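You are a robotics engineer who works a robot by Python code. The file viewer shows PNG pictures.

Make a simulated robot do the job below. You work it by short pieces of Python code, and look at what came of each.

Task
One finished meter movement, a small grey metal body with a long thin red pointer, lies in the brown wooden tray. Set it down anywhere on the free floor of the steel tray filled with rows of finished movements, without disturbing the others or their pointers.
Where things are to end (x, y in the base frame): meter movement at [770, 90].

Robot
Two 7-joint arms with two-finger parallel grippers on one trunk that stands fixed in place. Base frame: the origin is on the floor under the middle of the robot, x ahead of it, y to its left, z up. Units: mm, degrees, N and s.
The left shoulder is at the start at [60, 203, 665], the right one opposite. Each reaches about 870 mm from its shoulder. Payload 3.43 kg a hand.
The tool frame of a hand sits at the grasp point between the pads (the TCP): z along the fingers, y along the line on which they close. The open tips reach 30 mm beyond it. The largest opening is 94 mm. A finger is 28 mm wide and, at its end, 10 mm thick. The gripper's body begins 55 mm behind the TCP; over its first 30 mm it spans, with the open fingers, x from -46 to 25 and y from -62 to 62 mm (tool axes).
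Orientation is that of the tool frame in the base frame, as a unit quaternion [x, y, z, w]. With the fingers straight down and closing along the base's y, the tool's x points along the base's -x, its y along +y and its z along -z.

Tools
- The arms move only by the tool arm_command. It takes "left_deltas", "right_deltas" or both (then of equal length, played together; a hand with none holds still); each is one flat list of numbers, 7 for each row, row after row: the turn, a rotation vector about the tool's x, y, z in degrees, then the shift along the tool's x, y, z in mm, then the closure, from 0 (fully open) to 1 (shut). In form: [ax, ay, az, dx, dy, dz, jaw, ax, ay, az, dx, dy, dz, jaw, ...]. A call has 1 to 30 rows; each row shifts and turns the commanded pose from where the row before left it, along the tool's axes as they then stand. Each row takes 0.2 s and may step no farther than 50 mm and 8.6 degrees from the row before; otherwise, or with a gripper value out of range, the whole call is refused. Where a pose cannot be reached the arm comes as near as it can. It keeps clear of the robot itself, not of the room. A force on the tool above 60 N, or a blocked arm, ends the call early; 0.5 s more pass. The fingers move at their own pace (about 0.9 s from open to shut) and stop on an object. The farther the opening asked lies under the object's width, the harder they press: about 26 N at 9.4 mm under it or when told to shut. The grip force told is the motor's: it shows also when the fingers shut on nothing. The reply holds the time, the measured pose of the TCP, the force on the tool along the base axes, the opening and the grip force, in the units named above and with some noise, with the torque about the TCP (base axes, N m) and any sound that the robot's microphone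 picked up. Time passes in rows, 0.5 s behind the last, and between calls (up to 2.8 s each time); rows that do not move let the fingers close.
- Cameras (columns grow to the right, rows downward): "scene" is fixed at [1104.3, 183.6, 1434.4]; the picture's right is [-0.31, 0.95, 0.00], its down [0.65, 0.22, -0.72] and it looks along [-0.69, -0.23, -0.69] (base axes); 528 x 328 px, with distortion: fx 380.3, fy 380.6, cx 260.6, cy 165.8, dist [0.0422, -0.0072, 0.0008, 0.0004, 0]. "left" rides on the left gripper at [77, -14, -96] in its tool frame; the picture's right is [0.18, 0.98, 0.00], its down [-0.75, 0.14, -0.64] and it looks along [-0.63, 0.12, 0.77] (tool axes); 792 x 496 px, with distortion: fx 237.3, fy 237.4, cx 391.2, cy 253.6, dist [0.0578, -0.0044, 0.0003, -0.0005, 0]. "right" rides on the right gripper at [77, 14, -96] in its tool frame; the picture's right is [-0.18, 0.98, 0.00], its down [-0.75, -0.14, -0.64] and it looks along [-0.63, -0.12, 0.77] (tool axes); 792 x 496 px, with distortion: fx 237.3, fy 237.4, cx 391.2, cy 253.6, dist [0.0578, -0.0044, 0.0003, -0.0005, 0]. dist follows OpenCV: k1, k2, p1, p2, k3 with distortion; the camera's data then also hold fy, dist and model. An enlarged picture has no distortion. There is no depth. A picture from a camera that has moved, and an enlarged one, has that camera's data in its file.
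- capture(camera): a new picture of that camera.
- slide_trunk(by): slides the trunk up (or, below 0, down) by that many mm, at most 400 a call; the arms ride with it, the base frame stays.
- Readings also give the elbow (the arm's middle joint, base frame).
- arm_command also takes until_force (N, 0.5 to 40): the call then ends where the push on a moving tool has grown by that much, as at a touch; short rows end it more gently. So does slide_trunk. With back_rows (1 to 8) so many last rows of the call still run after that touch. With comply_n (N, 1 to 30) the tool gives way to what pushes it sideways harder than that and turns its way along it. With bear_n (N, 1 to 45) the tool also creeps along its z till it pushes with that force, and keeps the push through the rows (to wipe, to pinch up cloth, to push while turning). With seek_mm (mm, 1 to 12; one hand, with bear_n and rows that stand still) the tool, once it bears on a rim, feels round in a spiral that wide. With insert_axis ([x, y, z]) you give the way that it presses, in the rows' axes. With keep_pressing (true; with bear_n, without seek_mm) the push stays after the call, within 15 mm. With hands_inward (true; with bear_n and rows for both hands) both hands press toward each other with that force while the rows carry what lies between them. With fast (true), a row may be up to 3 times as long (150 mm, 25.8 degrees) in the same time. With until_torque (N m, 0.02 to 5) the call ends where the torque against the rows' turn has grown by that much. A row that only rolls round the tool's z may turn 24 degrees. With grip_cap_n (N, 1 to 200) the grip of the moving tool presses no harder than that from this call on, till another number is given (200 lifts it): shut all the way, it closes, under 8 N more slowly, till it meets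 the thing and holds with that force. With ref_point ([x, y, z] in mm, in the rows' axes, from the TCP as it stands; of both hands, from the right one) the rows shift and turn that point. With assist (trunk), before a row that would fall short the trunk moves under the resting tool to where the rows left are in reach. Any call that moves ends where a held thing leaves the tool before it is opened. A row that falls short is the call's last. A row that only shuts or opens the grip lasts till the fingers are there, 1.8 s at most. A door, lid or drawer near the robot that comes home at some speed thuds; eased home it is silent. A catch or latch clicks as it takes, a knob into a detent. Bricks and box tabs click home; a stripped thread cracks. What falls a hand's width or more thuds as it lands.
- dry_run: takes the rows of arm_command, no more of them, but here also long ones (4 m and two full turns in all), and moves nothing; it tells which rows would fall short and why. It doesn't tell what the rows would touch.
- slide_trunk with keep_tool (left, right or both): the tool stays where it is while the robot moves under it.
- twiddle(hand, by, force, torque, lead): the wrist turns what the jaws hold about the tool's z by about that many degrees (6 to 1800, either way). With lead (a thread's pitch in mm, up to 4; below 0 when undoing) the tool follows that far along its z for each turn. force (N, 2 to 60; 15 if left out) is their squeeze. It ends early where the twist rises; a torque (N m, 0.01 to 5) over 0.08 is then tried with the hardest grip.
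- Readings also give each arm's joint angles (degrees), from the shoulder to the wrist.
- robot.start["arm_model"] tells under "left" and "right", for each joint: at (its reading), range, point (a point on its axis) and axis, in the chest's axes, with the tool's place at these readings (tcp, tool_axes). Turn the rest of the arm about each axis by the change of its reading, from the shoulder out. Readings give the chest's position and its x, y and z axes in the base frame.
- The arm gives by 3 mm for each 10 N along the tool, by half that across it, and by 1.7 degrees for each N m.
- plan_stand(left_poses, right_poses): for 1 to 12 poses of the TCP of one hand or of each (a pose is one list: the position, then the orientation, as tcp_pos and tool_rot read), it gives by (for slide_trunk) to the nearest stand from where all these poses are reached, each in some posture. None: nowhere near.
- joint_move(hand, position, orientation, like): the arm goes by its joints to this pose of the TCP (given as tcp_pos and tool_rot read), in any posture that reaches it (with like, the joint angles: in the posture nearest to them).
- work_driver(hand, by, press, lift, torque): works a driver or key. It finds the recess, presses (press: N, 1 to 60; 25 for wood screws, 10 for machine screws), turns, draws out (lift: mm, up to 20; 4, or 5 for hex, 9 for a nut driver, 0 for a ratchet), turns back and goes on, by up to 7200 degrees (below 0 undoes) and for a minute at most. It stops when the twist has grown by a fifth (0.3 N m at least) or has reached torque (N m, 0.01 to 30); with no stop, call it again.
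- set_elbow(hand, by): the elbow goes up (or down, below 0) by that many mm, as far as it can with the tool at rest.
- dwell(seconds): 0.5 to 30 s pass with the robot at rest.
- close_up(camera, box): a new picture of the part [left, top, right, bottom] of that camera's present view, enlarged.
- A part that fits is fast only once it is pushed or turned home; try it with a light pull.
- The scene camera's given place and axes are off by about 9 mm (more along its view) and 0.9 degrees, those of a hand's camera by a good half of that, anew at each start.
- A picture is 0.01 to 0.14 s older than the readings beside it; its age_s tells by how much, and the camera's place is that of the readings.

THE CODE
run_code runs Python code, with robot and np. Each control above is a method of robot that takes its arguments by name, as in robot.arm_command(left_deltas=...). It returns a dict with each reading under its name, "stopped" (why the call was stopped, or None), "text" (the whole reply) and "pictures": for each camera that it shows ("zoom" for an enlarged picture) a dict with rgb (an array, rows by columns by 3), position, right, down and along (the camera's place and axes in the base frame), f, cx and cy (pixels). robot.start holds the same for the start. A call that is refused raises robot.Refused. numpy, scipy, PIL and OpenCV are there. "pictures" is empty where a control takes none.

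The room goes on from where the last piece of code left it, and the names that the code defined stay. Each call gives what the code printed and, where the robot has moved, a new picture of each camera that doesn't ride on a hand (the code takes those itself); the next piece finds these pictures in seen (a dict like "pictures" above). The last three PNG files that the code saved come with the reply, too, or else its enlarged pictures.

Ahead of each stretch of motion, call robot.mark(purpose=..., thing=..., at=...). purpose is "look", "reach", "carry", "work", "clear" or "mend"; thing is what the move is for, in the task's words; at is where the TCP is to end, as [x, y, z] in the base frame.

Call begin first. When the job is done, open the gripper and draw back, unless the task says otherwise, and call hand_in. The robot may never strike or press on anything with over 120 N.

Request:
begin()

```text
The code runs in /workdir/runs/start0.
clock: 0.0
left_tcp_pos: [299.6, 90.1, 949.3]
left_tool_rot: [0.0, 1.0, 0.001, 0.0]
left_ft_force: [-0.1, -0.6, -0.3]
left_torque: [-0.02, 0.01, -0.01]
left_opening: 93.6
left_gripper_force: 0.0
left_joint angles: [-44.5, 3.0, 4.7, 78.9, -14.3, 112.9, 45.4]
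left_elbow: [96.7, 285.3, 998.0]
right_tcp_pos: [316.3, -214.5, 949.0]
right_tool_rot: [0.001, 1.0, -0.001, -0.001]
right_ft_force: [0.4, 0.8, -0.2]
right_torque: [0.01, -0.02, 0.0]
right_opening: 93.9
right_gripper_force: 0.0
right_joint angles: [1.6, -6.4, 28.7, 80.1, -16.2, 113.8, 21.2]
right_elbow: [55.2, -302.0, 996.0]
trunk travel left (down, up): [-220.0, 30.0]
chest position: [1.3, -0.2, 664.0]
chest axes: [[1.0, -0.0002, -0.0013], [0.0002, 1.0, 0.0003], [0.0013, -0.0003, 1.0]]
at 0 s; pictures: scene
```

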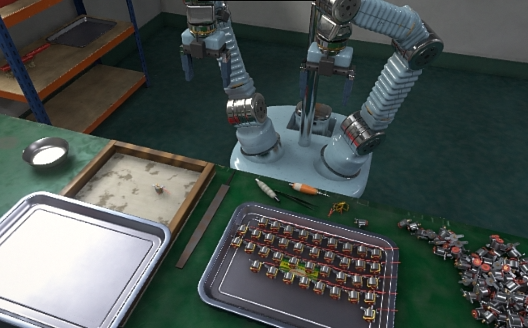

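```python
print({k:v for k,v in robot.start.items() if k not in('pictures',)})
from PIL import Image
import cv2
p=robot.start['pictures']['scene']
print({k:v for k,v in p.items() if k!='rgb'})
a=robot.close_up(camera='scene',box=[115,160,203,215])
b=robot.close_up(camera='scene',box=[190,190,410,328])
c=robot.close_up(camera='scene',box=[40,120,240,245])
for r,n in((a,'a'),(b,'b'),(c,'c')):
    z=r['pictures']['zoom']; print({k:v for k,v in z.items() if k!='rgb'},z['rgb'].shape); Image.fromarray(z['rgb']).save(n+'.png')
```

```text
{'stopped': None, 'text': 'clock: 0.0\nleft_tcp_pos: [299.6, 90.1, 949.3]\nleft_tool_rot: [0.0, 1.0, 0.001, 0.0]\nleft_ft_force: [-0.1, -0.6, -0.3]\nleft_torque: [-0.02, 0.01, -0.01]\nleft_opening: 93.6\nleft_gripper_force: 0.0\nleft_joint angles: [-44.5, 3.0, 4.7, 78.9, -14.3, 112.9, 45.4]\nleft_elbow: [96.7, 285.3, 998.0]\nright_tcp_pos: [316.3, -214.5, 949.0]\nright_tool_rot: [0.001, 1.0, -0.001, -0.001]\nright_ft_force: [0.4, 0.8, -0.2]\nright_torque: [0.01, -0.02, 0.0]\nright_opening: 93.9\nright_gripper_force: 0.0\nright_joint angles: [1.6, -6.4, 28.7, 80.1, -16.2, 113.8, 21.2]\nright_elbow: [55.2, -302.0, 996.0]\ntrunk travel left (down, up): [-220.0, 30.0]\nchest position: [1.3, -0.2, 664.0]\nchest axes: [[1.0, -0.0002, -0.0013], [0.0002, 1.0, 0.0003], [0.0013, -0.0003, 1.0]]', 'clock': 0.0, 'left_tcp_pos': [299.6, 90.1, 949.3], 'left_tool_rot': [0.0, 1.0, 0.001, 0.0], 'left_ft_force': [-0.1, -0.6, -0.3], 'left_torque': [-0.02, 0.01, -0.01], 'left_opening': 93.6, 'left_gripper_force': 0.0, 'left_joint angles': [-44.5, 3.0, 4.7, 78.9, -14.3, 112.9, 45.4], 'left_elbow': [96.7, 285.3, 998.0], 'right_tcp_pos': [316.3, -214.5, 949.0], 'right_tool_rot': [0.001, 1.0, -0.001, -0.001], 'right_ft_force': [0.4, 0.8, -0.2], 'right_torque': [0.01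, -0.02, 0.0], 'right_opening': 93.9, 'right_gripper_force': 0.0, 'right_joint angles': [1.6, -6.4, 28.7, 80.1, -16.2, 113.8, 21.2], 'right_elbow': [55.2, -302.0, 996.0], 'trunk travel left (down, up)': [-220.0, 30.0], 'chest position': [1.3, -0.2, 664.0], 'chest axes': [[1.0, -0.0002, -0.0013], [0.0002, 1.0, 0.0003], [0.0013, -0.0003, 1.0]], 'arm_model': {'left': {'at': [-44.51, 2.96, 4.75, 78.94, -14.34, 112.92, 45.39], 'range': [[-129.0, 129.0], [-84.0, 118.0], [-147.0, 147.0], [2.0, 147.0], [-164.0, 164.0], [-115.0, 115.0], [-172.0, 172.0]], 'point': [[59.4, 147.5, -151.0], [59.2, 203.0, 1.1], [62.8, 234.8, 98.9], [95.2, 282.3, 335.0], [157.4, 232.0, 407.2], [296.6, 90.8, 491.4], [296.7, 90.8, 421.4]], 'axis': [[-0.0012, 0.3432, 0.9393], [0.7014, 0.6698, -0.2438], [-0.0357, -0.3087, -0.9505], [0.7579, 0.6116, -0.227], [-0.6461, 0.6557, -0.3906], [0.712, 0.7022, 0.001], [-0.0016, 0.0003, 1.0]], 'slides': [False, False, False, False, False, False, False], 'tcp': [296.9, 90.7, 286.4], 'tool_axes': [[-1.0, 0.0001, -0.0016], [0.0001, 1.0, -0.0003], [0.0016, -0.0003, -1.0]]}, 'right': {'at': [1.63, -6.37, 28.72, 80.14, -16.18, 113.82, 21.22], 'range': [[-129.0, 129.0], [-84.0, 118.0], [-147.0, 147.0], [2.0, 147.0], [-164.0, 164.0], [-115.0, 115.0], [-172.0, 172.0]], 'point': [[59.4, -147.2, -150.9], [59.2, -202.6, 1.2], [47.6, -237.4, 97.4], [53.0, -304.1, 331.0], [129.8, -285.1, 404.2], [313.4, -213.8, 491.4], [313.5, -213.8, 421.4]], 'axis': [[0.0012, 0.3426, -0.9395], [0.028, 0.9391, 0.3425], [-0.1121, -0.3375, 0.9346], [-0.4527, 0.8546, 0.2543], [0.8523, 0.3309, 0.405], [-0.3617, 0.9323, -0.0005], [0.0013, 0.0, -1.0]], 'slides': [False, False, False, False, False, False, False], 'tcp': [313.7, -213.8, 286.4], 'tool_axes': [[-1.0, 0.0002, -0.0013], [0.0002, 1.0, 0.0], [0.0013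, 0.0, -1.0]]}}}
{'position': array([1104.3,  183.6, 1434.4]), 'right': array([-0.3141,  0.9494,  0.    ]), 'down': array([ 0.6542,  0.2164, -0.7247]), 'along': array([-0.688 , -0.2276, -0.6891]), 'f': 380.3, 'cx': 260.6, 'cy': 165.8, 'fy': 380.6, 'dist': array([ 0.0422, -0.0072,  0.0008,  0.0004,  0.    ]), 'model': 'radial', 'age_s': 0.121}
{'position': array([1104.3,  183.6, 1434.4]), 'right': array([-0.3141,  0.9494,  0.    ]), 'down': array([ 0.6542,  0.2164, -0.7247]), 'along': array([-0.688 , -0.2276, -0.6891]), 'f': 2274.9, 'cx': 868.8, 'cy': 34.6, 'age_s': 0.121} (328, 528, 3)
{'position': array([1104.3,  183.6, 1434.4]), 'right': array([-0.3141,  0.9494,  0.    ]), 'down': array([ 0.6542,  0.2164, -0.7247]), 'along': array([-0.688 , -0.2276, -0.6891]), 'f': 913.5, 'cx': 170.4, 'cy': -57.6, 'age_s': 0.121} (328, 528, 3)
{'position': array([1104.3,  183.6, 1434.4]), 'right': array([-0.3141,  0.9494,  0.    ]), 'down': array([ 0.6542,  0.2164, -0.7247]), 'along': array([-0.688 , -0.2276, -0.6891]), 'f': 1001.4, 'cx': 577.9, 'cy': 120.5, 'age_s': 0.121} (328, 528, 3)
at 0 s; pictures: a.png, b.png, c.png
```

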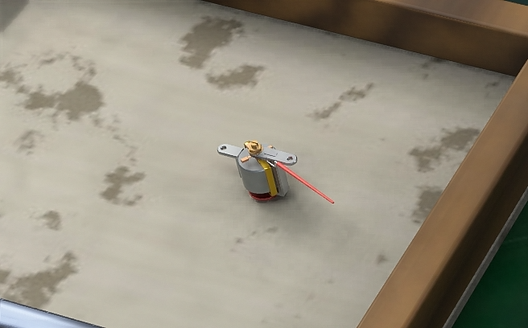

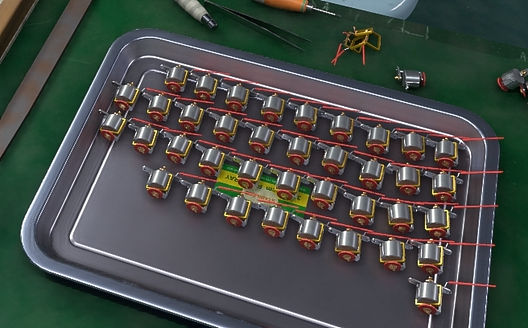

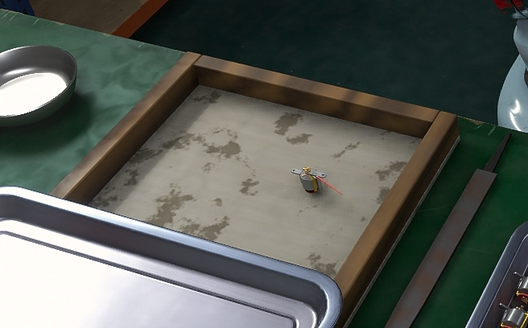

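```python
def save(z,n): Image.fromarray(z['rgb']).save(n+'.png')
L0=robot.capture(camera='left')['pictures']['left']; R0=robot.capture(camera='right')['pictures']['right']
S0=robot.capture(camera='scene')['pictures']['scene']
save(L0,'a');save(R0,'b')
Image.fromarray(S0['rgb']).resize((1584,984),Image.LANCZOS).save('c.png')
for z in (L0,R0): print({k:v for k,v in z.items() if k!='rgb'})
def ray(p,u,v):
    x=(u-p['cx'])/p['f']; y=(v-p['cy'])/p.get('fy',p['f'])
    if 'dist' in p and p['dist'] is not None:
        K=np.array([[p['f'],0,p['cx']],[0,p.get('fy',p['f']),p['cy']],[0,0,1]])
        x,y=cv2.undistortPoints(np.array([[[u,v]]],float),K,np.array(p['dist'],float))[0,0]
    d=np.array(p['along'])+x*np.array(p['right'])+y*np.array(p['down'])
    return np.array(p['position'],float),d/np.linalg.norm(d)
def onz(p,u,v,z):
    o,d=ray(p,u,v); return o+d*(z-o[2])/d[2]
def tri(*rs):
    A=np.zeros((3,3));b=np.zeros(3)
    for o,d in rs:
        M=np.eye(3)-np.outer(d,d);A+=M;b+=M@o
    X=np.linalg.solve(A,b)
    return X,[float(np.linalg.norm(np.cross(X-o,d))) for o,d in rs]
def proj(p,X):
    d=np.array(X,float)-p['position']; c=np.array([d@p['right'],d@p['down'],d@p['along']])
    K=np.array([[p['f'],0,p['cx']],[0,p.get('fy',p['f']),p['cy']],[0,0,1]])
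    return cv2.projectPoints(c[None],np.zeros(3),np.zeros(3),K,np.array(p.get('dist',np.zeros(5)),float))[0][0,0]
ZA=a['pictures']['zoom'];ZB=b['pictures']['zoom'];ZC=c['pictures']['zoom']
for z in (700,750,800): print(z,onz(ZA,262,190,z), proj(S0,[770,90,z]))
```

```text
{'position': array([ 222.3,   75.7, 1045.9]), 'right': array([-1.832e-01,  9.831e-01, -8.000e-04]), 'down': array([0.7541, 0.141 , 0.6415]), 'along': array([ 0.6308,  0.1168, -0.7671]), 'f': 237.3, 'cx': 391.2, 'cy': 253.6, 'fy': 237.4, 'dist': array([ 0.0578, -0.0044,  0.0003, -0.0005,  0.    ]), 'model': 'radial', 'age_s': 0.048}
{'position': array([ 240.7, -202.2, 1046.1]), 'right': array([1.836e-01, 9.830e-01, 5.000e-04]), 'down': array([ 0.7534, -0.1411,  0.6423]), 'along': array([ 0.6314, -0.1176, -0.7665]), 'f': 237.3, 'cx': 391.2, 'cy': 253.6, 'fy': 237.4, 'dist': array([ 0.0578, -0.0044,  0.0003, -0.0005,  0.    ]), 'model': 'radial', 'age_s': 0.023}
700 [ 547.956259   -279.80447989  700.        ] [268.78238705 314.22387345]
750 [ 585.83369234 -248.25461062  750.        ] [269.15926684 301.94715062]
800 [ 623.71112569 -216.70474134  800.        ] [269.57409573 288.48041449]
at 0 s; pictures: a.png, b.png, c.png
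```

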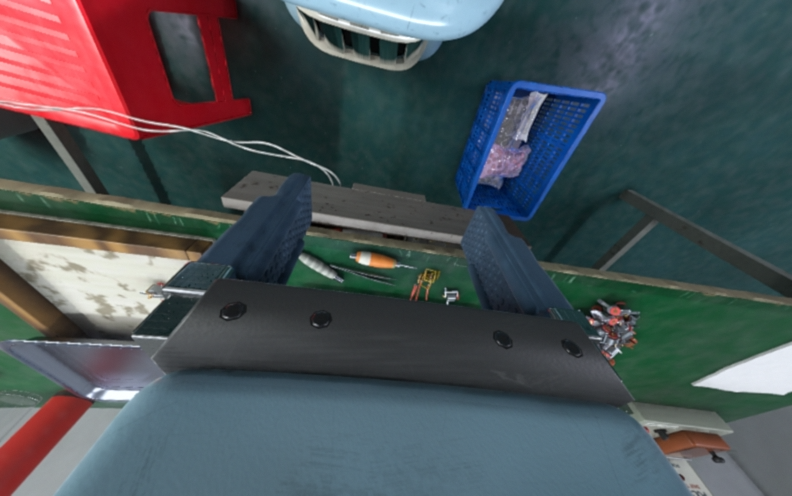

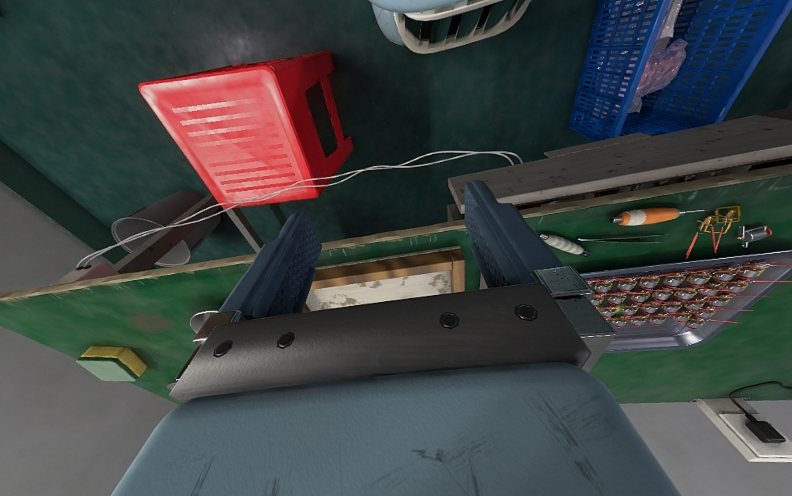

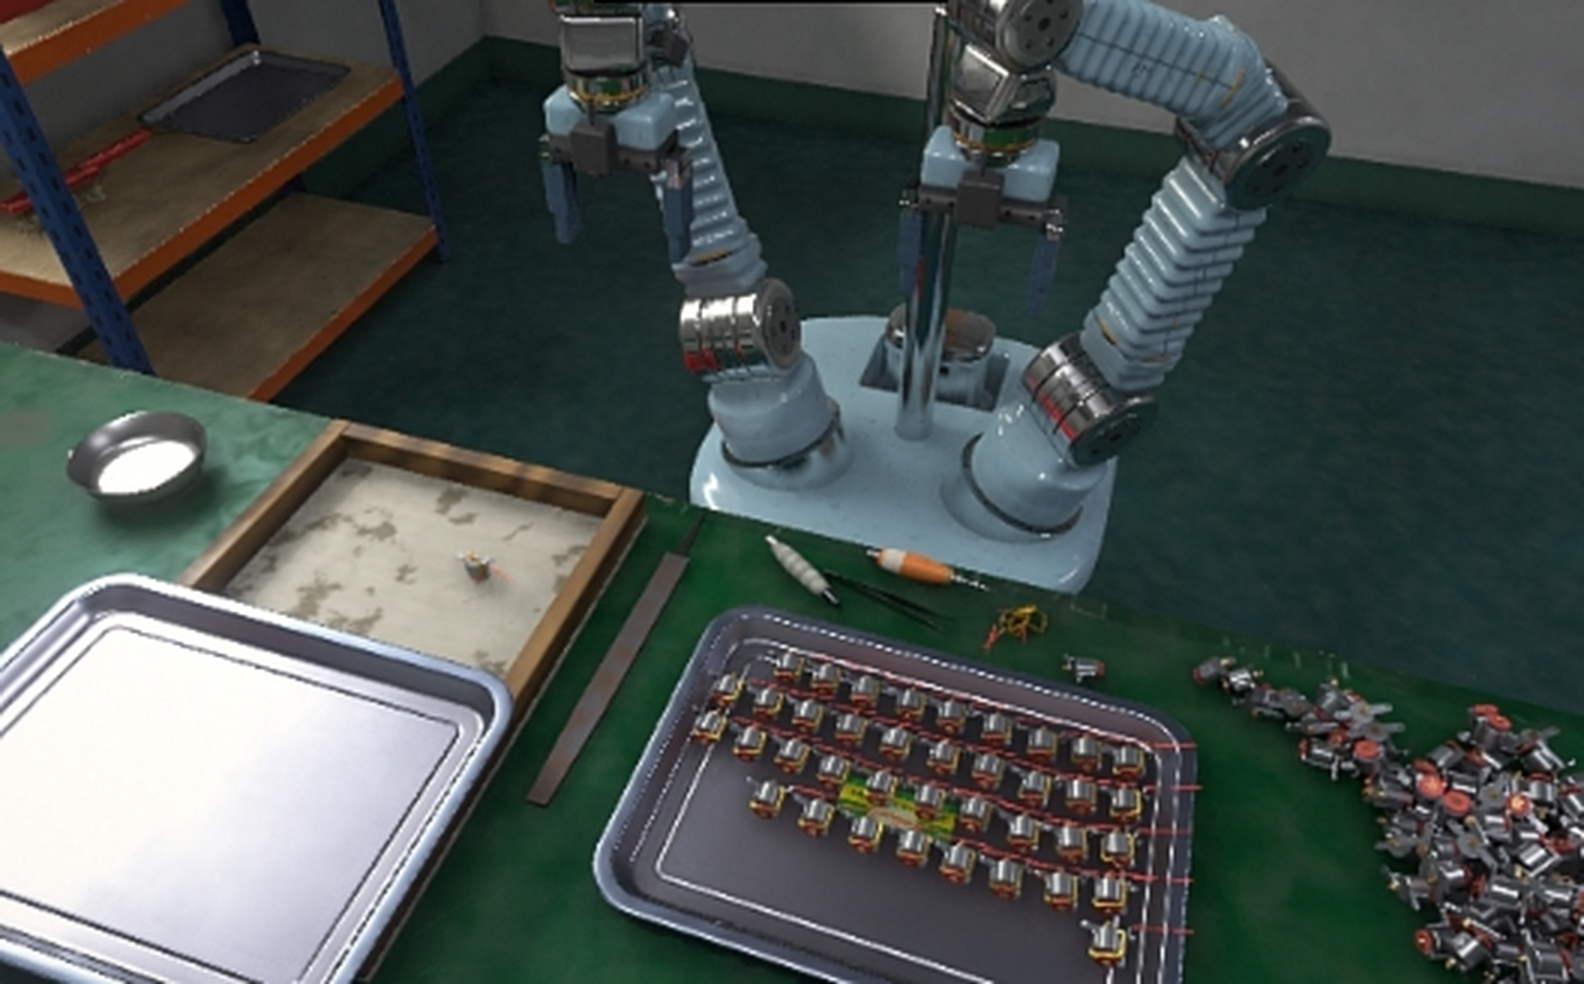

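```python
def zoom(cam,box,n=None):
    z=robot.close_up(camera=cam,box=[float(x) for x in box])['pictures']['zoom']
    if n: save(z,n)
    return z
Z1=zoom('left',[100,250,232,333],'a')
Z2=zoom('right',[530,185,792,350],'b')
Z3=zoom('scene',[245,165,377,247],'c')
```

```text
at 0 s; pictures: a.png, b.png, c.png
```

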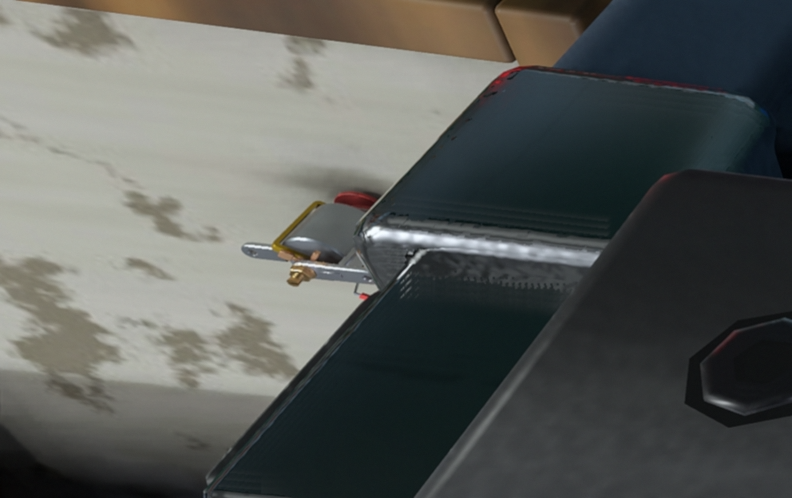

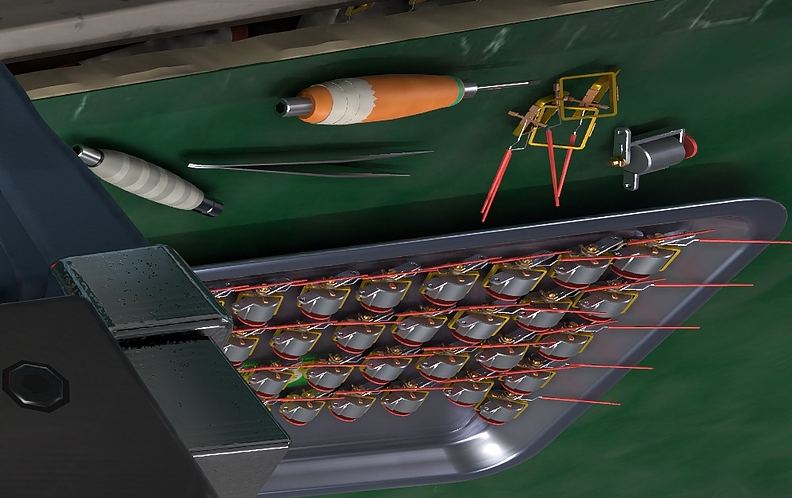

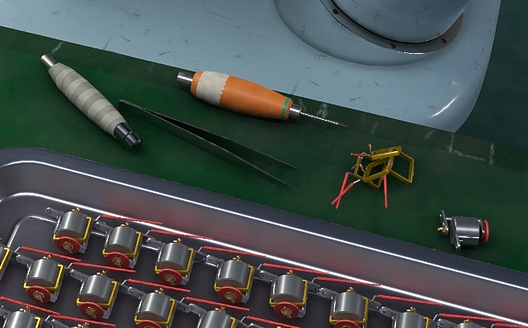

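```python
print('top',tri(ray(ZA,253,146),ray(Z1,296,277)))
print('hole',tri(ray(ZA,223,149),ray(Z1,250,249)))
print('tweez',tri(ray(Z3,121,102),ray(Z2,190,165)))
print('tweez tip',tri(ray(Z3,299,169),ray(Z2,434,152)))
print('tweez tip2',tri(ray(Z3,290,186),ray(Z2,410,176)))
print('drv',tri(ray(Z3,180,76),ray(Z2,281,107)))
print('drv tip',tri(ray(Z3,347,126),ray(Z2,541,82)))
print('loose',tri(ray(Z3,441,229),ray(Z2,613,162)))
Z4=zoom('left',[285,215,470,330],'a')
Z5=zoom('scene',[140,175,184,202],'b')
```

```text
top (array([ 592.75144118, -242.07162949,  786.67869665]), [1.6831071078622604, 1.68310710786244])
hole (array([ 592.17095052, -257.53931813,  779.66190764]), [2.01609526483606, 2.016095264836057])
tweez (array([500.2194295 ,  23.57019396, 760.71355207]), [2.9353296402141402, 2.9353296402141655])
tweez tip (array([515.04271732, 136.2092192 , 758.69612476]), [3.9875788455645256, 3.9875788455646184])
tweez tip2 (array([529.38251911, 133.45583205, 758.21123114]), [3.292087441012072, 3.2920874410119874])
drv (array([470.41185094,  51.89461547, 763.31368366]), [2.908996528525315, 2.9089965285253223])
drv tip (array([477.1863263 , 156.63744293, 763.51847422]), [4.355638139204092, 4.355638139204011])
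loose (array([534.69814053, 220.1089404 , 761.16113749]), [4.1004685411302075, 4.100468541130367])
at 0 s; pictures: a.png, b.png
```

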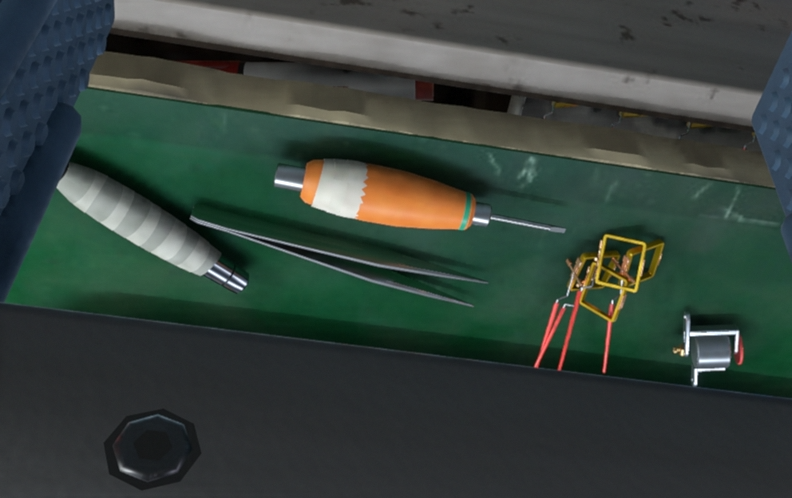

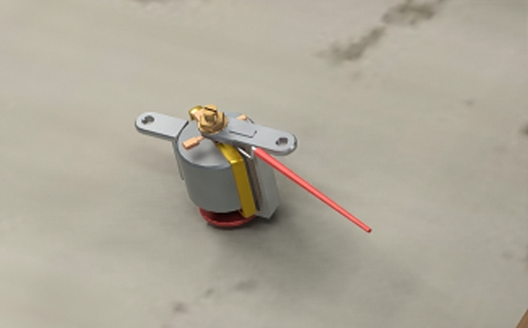

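```python
print('tweez',tri(ray(Z3,121,102),ray(Z2,190,165),ray(Z4,191,217)), tri(ray(Z2,190,165),ray(Z4,191,217)))
print('tweez tip',tri(ray(Z3,299,169),ray(Z2,434,152),ray(Z4,488,283)),tri(ray(Z2,434,152),ray(Z4,488,283)))
print('tweez tip2',tri(ray(Z3,290,186),ray(Z2,410,176),ray(Z4,473,306)),tri(ray(Z2,410,176),ray(Z4,473,306)))
for n,(u,v) in dict(top=(208,115),holeL=(148,120),holeR=(283,142),root=(256,151),tip=(370,231)).items():
    print(n,[onz(Z5,u,v,z).round(1) for z in (778,782,786)])
print('root',tri(ray(Z5,256,151),ray(Z1,362,298)))
# pointer tips of the rows
for (u,v),(u2,v2) in (((502,172),(753,285)),((498,206),(700,328)),((494,245),(653,368)),((496,286),(620,404))):
    print(tri(ray(ZB,u,v),ray(Z2,u2,v2)))
def ortho(p,x0,x1,y0,y1,z,s=2.5,grid=50):
    # rows: x growing downward, columns: y growing to the right
    xs=np.arange(x0,x1,1/s); ys=np.arange(y0,y1,1/s)
    X,Y=np.meshgrid(xs,ys,indexing='ij'); P=np.stack([X,Y,np.full_like(X,z)],-1)-p['position']
    x=(P@p['right'])/(P@p['along']); y=(P@p['down'])/(P@p['along'])
    if 'dist' in p:
        k1,k2,p1,p2,_=p['dist']; r2=x*x+y*y; k=1+k1*r2+k2*r2*r2
        x,y=x*k+2*p1*x*y+p2*(r2+2*x*x), y*k+p1*(r2+2*y*y)+2*p2*x*y
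    im=cv2.remap(p['rgb'],(x*p['f']+p['cx']).astype('f4'),(y*p.get('fy',p['f'])+p['cy']).astype('f4'),cv2.INTER_CUBIC)
    for gx in np.arange(np.ceil(x0/grid)*grid,x1,grid):
        r=int((gx-x0)*s); cv2.line(im,(0,r),(im.shape[1],r),(0,255,255),1); cv2.putText(im,str(int(gx)),(2,r-2),0,0.4,(255,255,0))
    for gy in np.arange(np.ceil(y0/grid)*grid,y1,grid):
        c=int((gy-y0)*s); cv2.line(im,(c,0),(c,im.shape[0]),(0,255,255),1); cv2.putText(im,str(int(gy)),(c+2,12),0,0.4,(255,255,0))
    return im
im=ortho(ZB,520,880,-100,340,758,2.2); cv2.circle(im,(int(190*2.2),int(250*2.2)),20,(255,0,255),2); Image.fromarray(im).save('a.png')
Image.fromarray(ortho(ZC,420,780,-520,-80,760,2.2)).save('b.png')
```

```text
tweez (array([500.20572716,  24.47400345, 760.02665256]), [3.653212381675034, 2.354809279708678, 1.5484036197282887]) (array([498.72871655,  26.14522557, 761.06643715]), [0.2667573398511384, 0.26675733985124145])
tweez tip (array([515.49531769, 139.37196039, 758.39419503]), [6.5006185803372825, 1.9944689995969263, 4.760508868764055]) (array([517.56104027, 144.71513504, 755.93076949]), [0.334616205696359, 0.3346162056965168])
tweez tip2 (array([529.98475984, 136.41519943, 758.08726674]), [5.680918099635479, 1.4872806852260574, 4.4834440902217825]) (array([532.72184359, 141.54107581, 755.14417591]), [0.5143897859886533, 0.51438978598888])
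top [array([ 586.8, -245.8,  778. ]), array([ 590. , -243.2,  782. ]), array([ 593.1, -240.6,  786. ])]
holeL [array([ 591.8, -256.3,  778. ]), array([ 594.9, -253.6,  782. ]), array([ 598., -251.,  786.])]
holeR [array([ 588.7, -228.2,  778. ]), array([ 591.9, -225.7,  782. ]), array([ 595. , -223.2,  786. ])]
root [array([ 592.5, -232. ,  778. ]), array([ 595.6, -229.5,  782. ]), array([ 598.8, -226.9,  786. ])]
tip [array([ 604.4, -200.8,  778. ]), array([ 607.4, -198.5,  782. ]), array([ 610.5, -196.1,  786. ])]
root (array([ 598.60848597, -227.9626308 ,  787.07491909]), [1.4718142321348184, 1.4718142321347831])
(array([619.88736677, 316.31055687, 778.5729329 ]), [4.830906420776624, 4.830906420776574])
(array([653.81149885, 314.95892462, 778.67687244]), [4.340483717682837, 4.340483717682736])
(array([689.50248563, 314.37909253, 778.58674165]), [4.353999004026327, 4.353999004026484])
(array([724.1387522 , 317.60325766, 779.73572593]), [3.9253362728561587, 3.9253362728562218])
at 0 s; pictures: a.png, b.png
```

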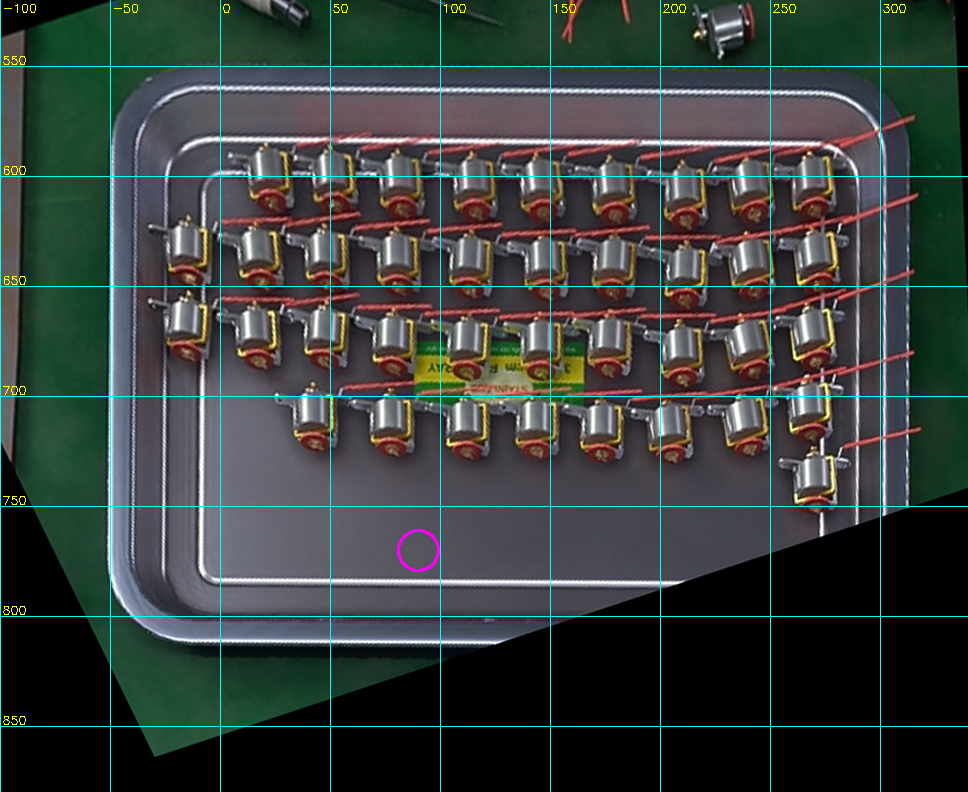

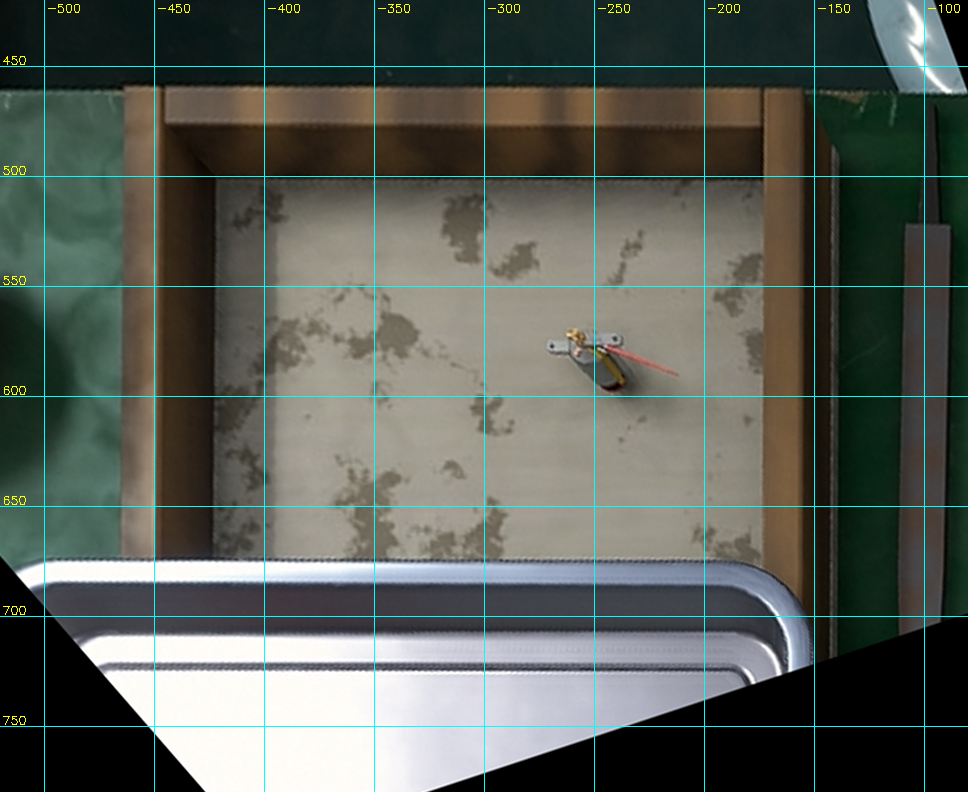

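```python
from scipy.spatial.transform import Rotation as Rot, Slerp
def ori(h,t):
    h=np.radians(h);t=np.radians(t)
    u=np.array([np.cos(h),np.sin(h),0]);up=np.array([0,0,1.])
    z=u*np.sin(t)-up*np.cos(t); x=u*np.cos(t)+up*np.sin(t); y=np.cross(z,x)
    return Rot.from_matrix(np.stack([x,y,z],1))
def hv(h): return np.array([np.cos(np.radians(h)),np.sin(np.radians(h)),0])
for t in (35,40,43,45,48,52):
  for hp in (22,32):
    pk=np.array([592,-242,760+35])-11*hv(85); pl=np.array([770,90,757+35])-11*hv(hp)
    out=[]
    for poses in ([[*pk,*ori(85,t).as_quat()]],[[*pl,*ori(hp,t).as_quat()]],[[*(pl+[0,0,35]),*ori(hp,t).as_quat()]]):
        r=robot.plan_stand(right_poses=[[float(x) for x in p] for p in poses]); out.append(r['text'][:110])
    print(t,hp,out)
Z6=zoom('scene',[150,15,260,90],'a')
Z7=zoom('right',[200,160,600,410],'b')
```

```text
35 22 ['by: 0.0', 'by: None', 'by: None']
35 32 ['by: 0.0', 'by: None', 'by: None']
40 22 ['by: 0.0', 'by: None', 'by: None']
40 32 ['by: 0.0', 'by: None', 'by: None']
43 22 ['by: 0.0', 'by: None', 'by: None']
43 32 ['by: 0.0', 'by: None', 'by: None']
45 22 ['by: 0.0', 'by: None', 'by: None']
45 32 ['by: 0.0', 'by: None', 'by: None']
48 22 ['by: 0.0', 'by: None', 'by: None']
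48 32 ['by: 0.0', 'by: None', 'by: None']
52 22 ['by: 0.0', 'by: None', 'by: None']
52 32 ['by: 0.0', 'by: None', 'by: None']
at 0 s; pictures: scene, a.png, b.png
```

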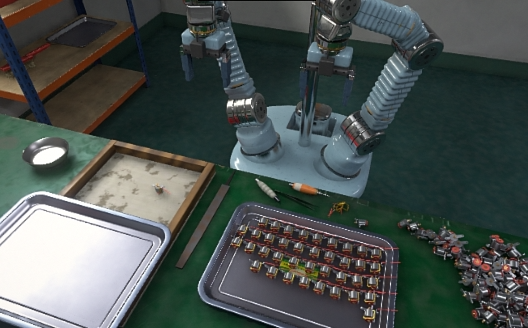

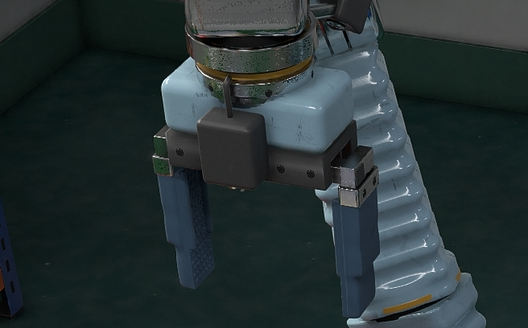

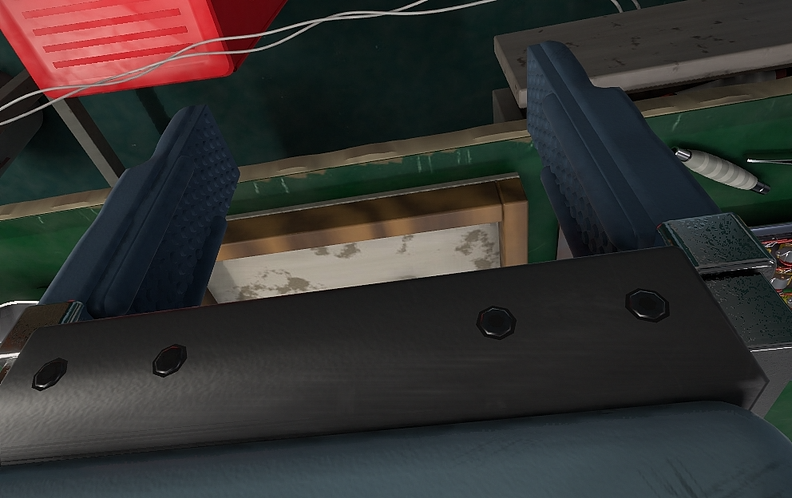

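```python
from scipy.optimize import least_squares
AM=robot.start['arm_model']
def fk(hand,q,chest=np.array([1.3,-0.2,664.]),pts=False):
    m=AM[hand]; R=np.eye(3); t=np.zeros(3); P=[]
    for i in range(7):
        p=np.array(m['point'][i]); a=np.array(m['axis'][i]); a=a/np.linalg.norm(a)
        P.append(R@p+t+chest)
        Ri=Rot.from_rotvec(a*np.radians(q[i]-m['at'][i])).as_matrix()
        t=t+R@(p-Ri@p); R=R@Ri
    pos=R@np.array(m['tcp'])+t+chest; Rt=R@np.array(m['tool_axes']).T
    return (pos,Rot.from_matrix(Rt),P) if pts else (pos,Rot.from_matrix(Rt))
def ik(hand,p,R,q0=None,dz=0):
    m=AM[hand]; q0=np.array(m['at'] if q0 is None else q0,float); lo,hi=np.array(m['range']).T
    ch=np.array([1.3,-0.2,664.+dz])
    def f(q):
        a,b=fk(hand,q,ch); return np.r_[a-p,(b*R.inv()).as_rotvec()*400,(q-q0)*0.01]
    s=least_squares(f,np.clip(q0,lo+.1,hi-.1),bounds=(lo,hi)); return s.x,np.linalg.norm(s.fun[:6])
for t in (40,45,48,52):
    for dz in (0,30):
        q,e=ik('right',np.array([592,-253,795]),ori(85,t),dz=dz)
        q2,e2=ik('right',np.array([760,86,792]),ori(24,t),q,dz=dz)
        print(t,dz,q.round(),round(e,1),q2.round(),round(e2,1))
def rows_between(poses,jaws):
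    rows=[]
    for (p0,R0_),(p1,R1),j in zip(poses[:-1],poses[1:],jaws):
        rows+= [*np.degrees((R0_.inv()*R1).as_rotvec()),*R0_.inv().apply(np.array(p1)-np.array(p0)),j]
    return [float(x) for x in rows]
st=robot.start
P0=(np.array(st['right_tcp_pos']),Rot.from_quat(st['right_tool_rot']))
for t in (45,48,52,58):
    r=robot.dry_run(right_deltas=rows_between([P0,([592,-253,795],ori(85,t)),([592,-253,850],ori(85,t)),([700,0,850],ori(35,t)),([760,86,792],ori(24,t))],[0]*4))
    print(t,r['text'])
PL=(np.array(st['left_tcp_pos']),Rot.from_quat(st['left_tool_rot']))
for t in (30,35,40,45,50,55):
    out=[]
    for h,p in ((-90,[592,-242,795]),(-75,[592,-242,795]),(-40,[592,-242,795]),(0,[592,-242,795]),(-9,[770,90,792]),(-40,[770,90,792])):
        out.append(robot.plan_stand(left_poses=[[float(x) for x in [*(np.array(p)-11*hv(h)),*ori(h,t).as_quat()]]])['text'])
    print('left',t,out)
```

```text
40 0 [15. 32. 13. 54. 13. 92. 92.] 0.0 [-35.  73. -81.  13.  63.  70. 172.] 20.2
40 30 [16. 32. 12. 60. 14. 87. 88.] 0.0 [-34.  75. -78.  13.  61.  68. 172.] 9.6
45 0 [17. 32. 14. 55. 17. 92. 90.] 0.0 [-35.  73. -74.  13.  57.  65. 172.] 5.0
45 30 [18. 32. 13. 61. 18. 87. 87.] 0.0 [-37.  66. -40.  28.  22.  53. 172.] 0.0
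48 0 [19. 32. 15. 56. 20. 91. 89.] 0.0 [-37.  66. -42.  26.  24.  53. 172.] 0.0
48 30 [19. 32. 13. 62. 21. 87. 85.] 0.0 [-38.  62. -33.  38.  16.  44. 172.] 0.0
52 0 [20. 33. 16. 57. 24. 91. 88.] 0.0 [-38.  60. -33.  39.  15.  41. 172.] 0.0
52 30 [21. 33. 14. 62. 24. 87. 84.] 0.0 [-39.  59. -31.  46.  15.  35. 171.] 0.0
45 right hand would fall short: row 4 (row 4: joint 7 at its end (1 is at the shoulder); short by 14.0 mm and 1.0 degrees; no clear posture reaches the last pose from here; it does with the tool turned by [12.0, -27.0, 0.0] degrees about the base axes; with assist the robot looks for a place from which the rows are in reach)
48 every row is in reach
52 every row is in reach
58 every row is in reach
left 30 ['by: None', 'by: None', 'by: None', 'by: None', 'by: None', 'by: None']
left 35 ['by: None', 'by: None', 'by: None', 'by: None', 'by: None', 'by: None']
left 40 ['by: None', 'by: None', 'by: 0.0', 'by: None', 'by: None', 'by: None']
left 45 ['by: None', 'by: None', 'by: 0.0', 'by: None', 'by: 0.0', 'by: None']
left 50 ['by: None', 'by: 0.0', 'by: 0.0', 'by: None', 'by: 0.0', 'by: None']
left 55 ['by: None', 'by: 0.0', 'by: 0.0', 'by: 0.0', 'by: 0.0', 'by: 0.0']
at 0 s; pictures: scene
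```

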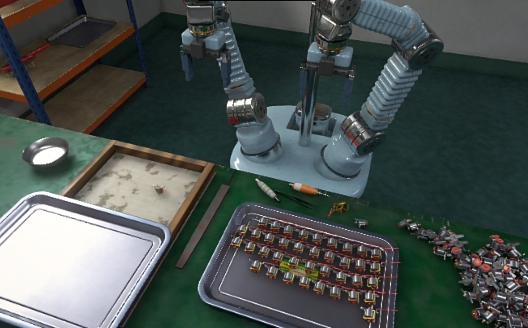

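```python
T=48
def pose(r): return (np.array(r['right_tcp_pos'],float),Rot.from_quat(r['right_tool_rot']))
def ease(n,k=0.25):
    t=(np.arange(n)+.5)/n; v=np.minimum(1,np.minimum(t,1-t)/k); return np.r_[0,np.cumsum(v)/v.sum()]
def bez(P,s):
    P=[np.array(p,float) for p in P]
    while len(P)>1: P=[a*(1-s)+b*s for a,b in zip(P[:-1],P[1:])]
    return P[0]
def path(a,b,n,via=(),j0=0,j1=0):
    S=np.clip(ease(n),0,1); sl=Slerp([0,1],Rot.concatenate([a[1],b[1]]))
    poses=[(bez([a[0],*via,b[0]],s),sl(s)) for s in S]
    return rows_between(poses,[j0+(j1-j0)*s for s in S[1:]])
def show(r):
    print({k:r[k] for k in r if k.startswith('right') or k in('stopped','clock','chest position')})
pre=np.array([592,-242,795.])-11*hv(85)-ori(85,T).apply([0,0,75])
robot.mark(purpose='reach',thing='meter movement',at=[float(x) for x in pre])
r=robot.slide_trunk(by=30); show(r)
RA=robot.capture(camera='right')['pictures']['right']; rA=r
rows=path(pose(r),(pre,ori(85,T)),18,via=[(520,-320,930)],j0=0,j1=0.5)
d=robot.dry_run(right_deltas=rows); print(d['text'])
if 'every row' in d['text']:
    r=robot.arm_command(right_deltas=rows); show(r); rB=r
    RB=robot.capture(camera='right')['pictures']['right']; save(RB,'a')
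    u,v=proj(RB,[592,-235,775]); print(u,v)
    ZB1=zoom('right',[u-66,v-41,u+66,v+41],'b')
```

```text
{'stopped': None, 'clock': 1.1, 'right_tcp_pos': [315.7, -213.9, 978.2], 'right_tool_rot': [0.001, 1.0, -0.001, -0.001], 'right_ft_force': [-0.3, 0.6, 0.1], 'right_torque': [0.0, -0.02, -0.01], 'right_opening': 93.9, 'right_gripper_force': 0.0, 'right_joint angles': [1.5, -6.4, 28.6, 80.1, -16.2, 113.9, 21.2], 'right_elbow': [51.6, -303.6, 1028.0], 'chest position': [0.0, 0.6, 694.2]}
right hand would fall short: row 7, 8, 10 (row 7: joint 6 at its end (1 is at the shoulder); short by 27.0 mm and 8.0 degrees; another posture of the arm reaches the last pose; with assist the robot looks for a place from which the rows are in reach)
at 1 s; pictures: scene
```

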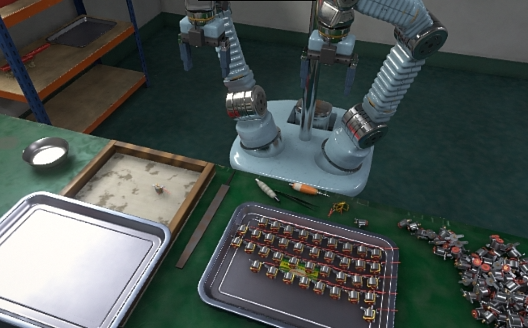

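```python
def path2(a,b,n,via=(),j0=0,j1=0,bump=0):
    S=np.clip(ease(n),0,1); sl=Slerp([0,1],Rot.concatenate([a[1],b[1]]))
    poses=[(bez([a[0],*via,b[0]],s),Rot.from_rotvec([0,-np.radians(bump)*4*s*(1-s),0])*sl(s)) for s in S]
    return rows_between(poses,[j0+(j1-j0)*s for s in S[1:]]),poses
print(pre)
for via in ([],[(520,-280,930)]):
  for bump in (0,8,15,22):
    rows,ps=path2(pose(r),(pre,ori(85,T)),18,via=via,j0=0,j1=0.5,bump=bump)
    q=r['right_joint angles'];Q=[]
    for p,R in ps: q,e=ik('right',p,R,q,dz=30);Q.append(q)
    print(via,bump,robot.dry_run(right_deltas=rows)['text'],np.array(Q)[:,5].round())
```

```text
[ 586.18358639 -308.48191181  845.18479548]
[] 0 every row is in reach [114. 114. 113. 113. 113. 112. 112. 111. 111. 110. 110. 109. 108. 107.
 106. 104. 104. 103. 103.]
[] 8 every row is in reach [114. 113. 112. 111. 109. 107. 105. 104. 103. 102. 101. 101. 101. 101.
 102. 102. 102. 103. 103.]
[] 15 every row is in reach [114. 113. 112. 109. 106. 102.  99.  97.  95.  94.  94.  94.  95.  97.
  98. 100. 102. 103. 103.]
[] 22 every row is in reach [114. 113. 111. 107. 103.  98.  93.  90.  88.  87.  87.  88.  89.  92.
  95.  98. 101. 103. 103.]
[(520, -280, 930)] 0 right hand would fall short: row 8 (row 8: joint 6 at its end (1 is at the shoulder); short by 18.0 mm and 5.0 degrees; another posture of the arm reaches the last pose; with assist the robot looks for a place from which the rows are in reach) [114. 114. 114. 114. 114. 115. 115. 115. 115. 115. 115. 115. 115. 113.
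 110. 106. 104. 102. 101.]
[(520, -280, 930)] 8 every row is in reach [114. 113. 113. 112. 110. 109. 108. 108. 107. 107. 107. 107. 107. 106.
 105. 104. 103. 103. 102.]
[(520, -280, 930)] 15 every row is in reach [114. 113. 112. 110. 107. 104. 102. 100.  99.  99.  99.  99. 100. 101.
 102. 102. 102. 103. 103.]
[(520, -280, 930)] 22 every row is in reach [114. 113. 111. 108. 104.  99.  95.  93.  91.  90.  91.  92.  93.  96.
  98. 100. 102. 103. 103.]
at 1 s; pictures: scene
```

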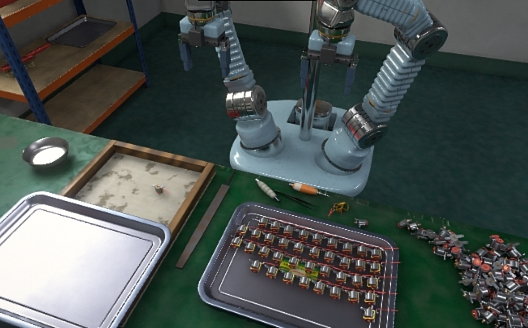

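```python
rows,ps=path2(pose(r),(pre,ori(85,T)),17,j0=0,j1=0.5,bump=5)
print(np.linalg.norm(np.array(rows).reshape(-1,7)[:,:3],axis=1).max())
if np.linalg.norm(np.array(rows).reshape(-1,7)[:,:3],axis=1).max()>8.5:
    rows,ps=path2(pose(r),(pre,ori(85,T)),18,j0=0,j1=0.5,bump=5)
d=robot.dry_run(right_deltas=rows); print(d['text'])
if 'every row' in d['text']:
    robot.mark(purpose='reach',thing='meter movement',at=[float(x) for x in pre])
    r=robot.arm_command(right_deltas=rows); show(r); rB=r
    RB=robot.capture(camera='right')['pictures']['right']; save(RB,'a')
    u,v=proj(RB,[592,-235,775]); print(u,v)
    ZB1=zoom('right',[u-66,v-41,u+66,v+41],'b')
```

```text
8.513767924644796
every row is in reach
{'stopped': None, 'clock': 5.7, 'right_tcp_pos': [585.1, -308.2, 847.9], 'right_tool_rot': [0.672, 0.617, 0.302, -0.277], 'right_ft_force': [0.6, -0.3, 0.5], 'right_torque': [-0.01, 0.01, 0.0], 'right_opening': 47.2, 'right_gripper_force': 0.2, 'right_joint angles': [19.3, 35.5, 9.1, 42.4, 23.7, 103.4, 87.5], 'right_elbow': [280.1, -355.4, 914.0], "right joints allow a turn about the tool's z of": [90.0, -280.0], 'chest position': [2.1, 1.8, 693.0]}
391.27391665061685 177.16202921017333
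at 6 s; pictures: scene, a.png, b.png
```

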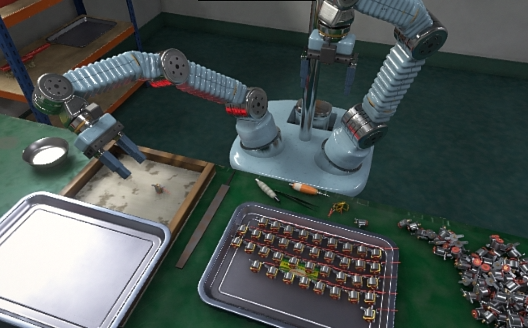

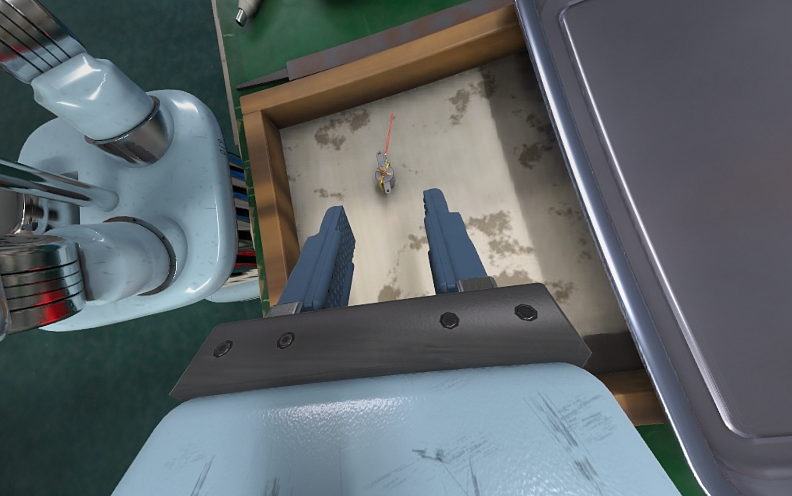

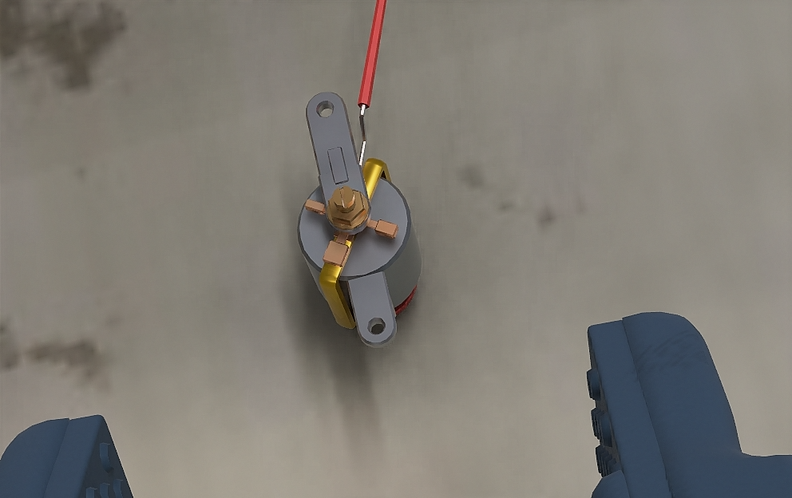

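```python
print('top',tri(ray(Z5,208,110),ray(Z1,294,281),ray(ZB1,344,197)),tri(ray(Z1,294,281),ray(ZB1,344,197)))
print('holeL',tri(ray(Z5,148,120),ray(Z1,250,249),ray(ZB1,376,326)))
print('holeR',tri(ray(Z5,283,142),ray(ZB1,325,108)))
print('tip',tri(ray(Z5,370,231),ray(RB,393,113.5)))
ZB2=zoom('right',[305,170,465,270])
def overlay(z,rr,n,extra=()):
    im=z['rgb'].copy(); p,R=pose(rr); w=rr['right_opening']/2
    for s in (-1,1):
        pts=[proj(z,p+R.apply(x)) for x in ([14,s*w,-10],[14,s*w,30],[-14,s*w,30],[-14,s*w,-10])]
        cv2.polylines(im,[np.round(pts).astype(np.int32)],False,(255,255,0),1)
        pts=[proj(z,p+R.apply(x)) for x in ([14,s*w,30],[14,s*(w+10),30])]
        cv2.polylines(im,[np.round(pts).astype(np.int32)],False,(255,255,0),1)
    for X in extra: cv2.circle(im,tuple(int(v) for v in proj(z,X)),4,(255,0,255),1)
    Image.fromarray(im).save(n+'.png')
overlay(ZB2,rB,'a')
ZS2=zoom('scene',[95,135,183,200]); overlay(ZS2,rB,'b')
overlay(Z7,robot.start,'c')
```

```text
top (array([ 590.13930702, -238.25026812,  790.95950657]), [4.707004051673204, 2.1208322178286285, 4.437500016416294]) (array([ 586.69565325, -236.70732507,  793.87083218]), [1.0266941521087969, 1.026694152108966])
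holeL (array([ 589.75277692, -253.56397153,  782.81014686]), [4.711562463553303, 2.8057154717538695, 4.43716087667867])
holeR (array([ 590.7558938 , -221.54351208,  786.77578396]), [4.471857793535163, 4.471857793535143])
tip (array([ 608.52885882, -192.85517486,  789.59028103]), [4.363202299822751, 4.363202299822666])
at 6 s; pictures: a.png, b.png, c.png
```

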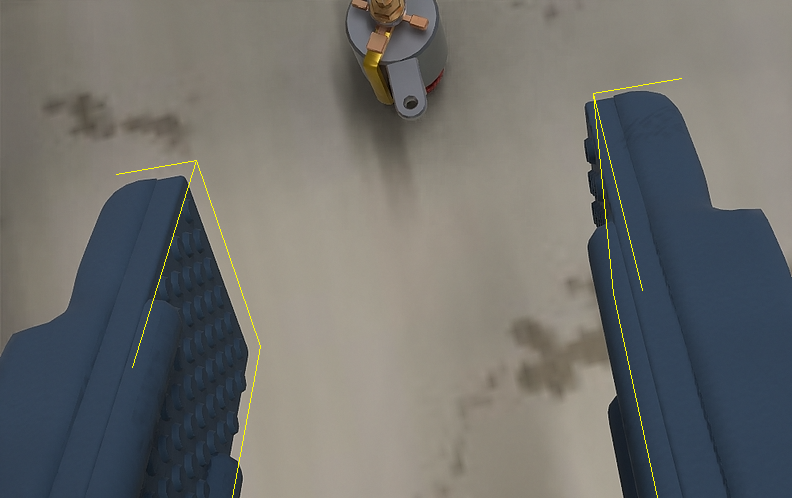

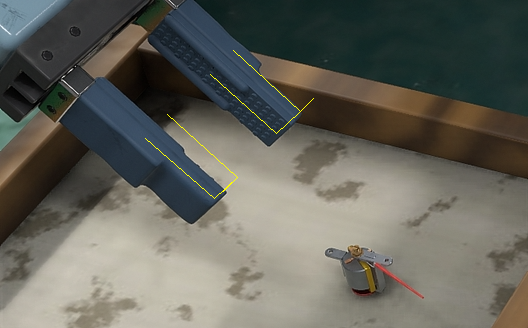

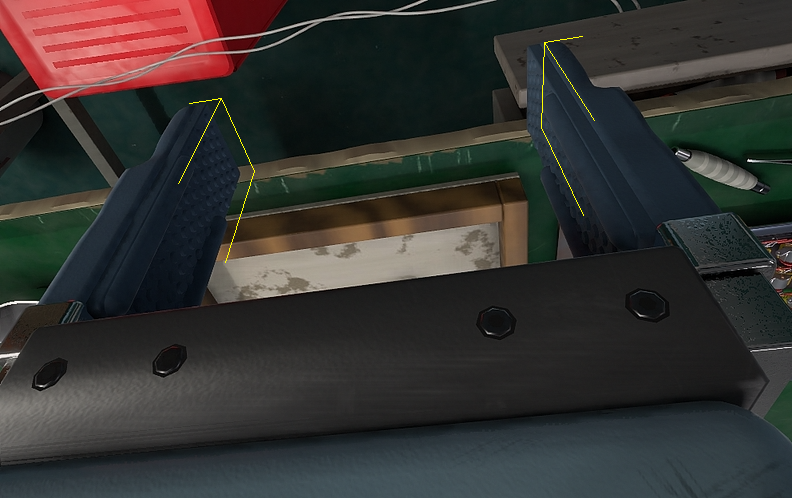

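```python
for n,z,rr in (('R0',R0,st),('Z7',Z7,st),('Z2',Z2,st),('RA',RA,rA),('RB',RB,rB),('ZB1',ZB1,rB),('ZB2',ZB2,rB)):
    p,R=pose(rr); print(n,R.inv().apply(z['position']-p).round(1),R.inv().apply(z['along']).round(4),R.inv().apply(z['right']).round(4),z['position'])
ZB3=zoom('right',[215,0,545,206],'a')
ZS3=zoom('scene',[165,152,277,222]); Image.fromarray(ZS3['rgb']).resize((1056,656),Image.LANCZOS).save('b.png')
ZL3=zoom('left',[90,215,330,365],'c')
print(robot.capture(camera='right')['text'])
```

```text
R0 [ 75.8  12.  -97. ] [-0.6332 -0.1148  0.7655] [-0.1816  0.9834 -0.0028] [ 240.7 -202.2 1046.1]
Z7 [ 75.8  12.  -97. ] [-0.6332 -0.1148  0.7655] [-0.1816  0.9834 -0.0028] [ 240.7 -202.2 1046.1]
Z2 [ 75.8  12.  -97. ] [-0.6332 -0.1148  0.7655] [-0.1816  0.9834 -0.0028] [ 240.7 -202.2 1046.1]
RA [ 75.4  12.3 -98.4] [-0.6301 -0.1141  0.7681] [-0.1812  0.9835 -0.0026] [ 240.5 -201.3 1076.7]
RB [ 75.2  15.6 -97. ] [-0.6329 -0.1175  0.7652] [-1.816e-01  9.834e-01  8.000e-04] [ 598.7 -332.   968.6]
ZB1 [ 75.2  15.6 -97. ] [-0.6329 -0.1175  0.7652] [-1.816e-01  9.834e-01  8.000e-04] [ 598.7 -332.   968.6]
ZB2 [ 75.2  15.6 -97. ] [-0.6329 -0.1175  0.7652] [-1.816e-01  9.834e-01  8.000e-04] [ 598.7 -332.   968.6]
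taken
at 6 s; pictures: a.png, b.png, c.png
```

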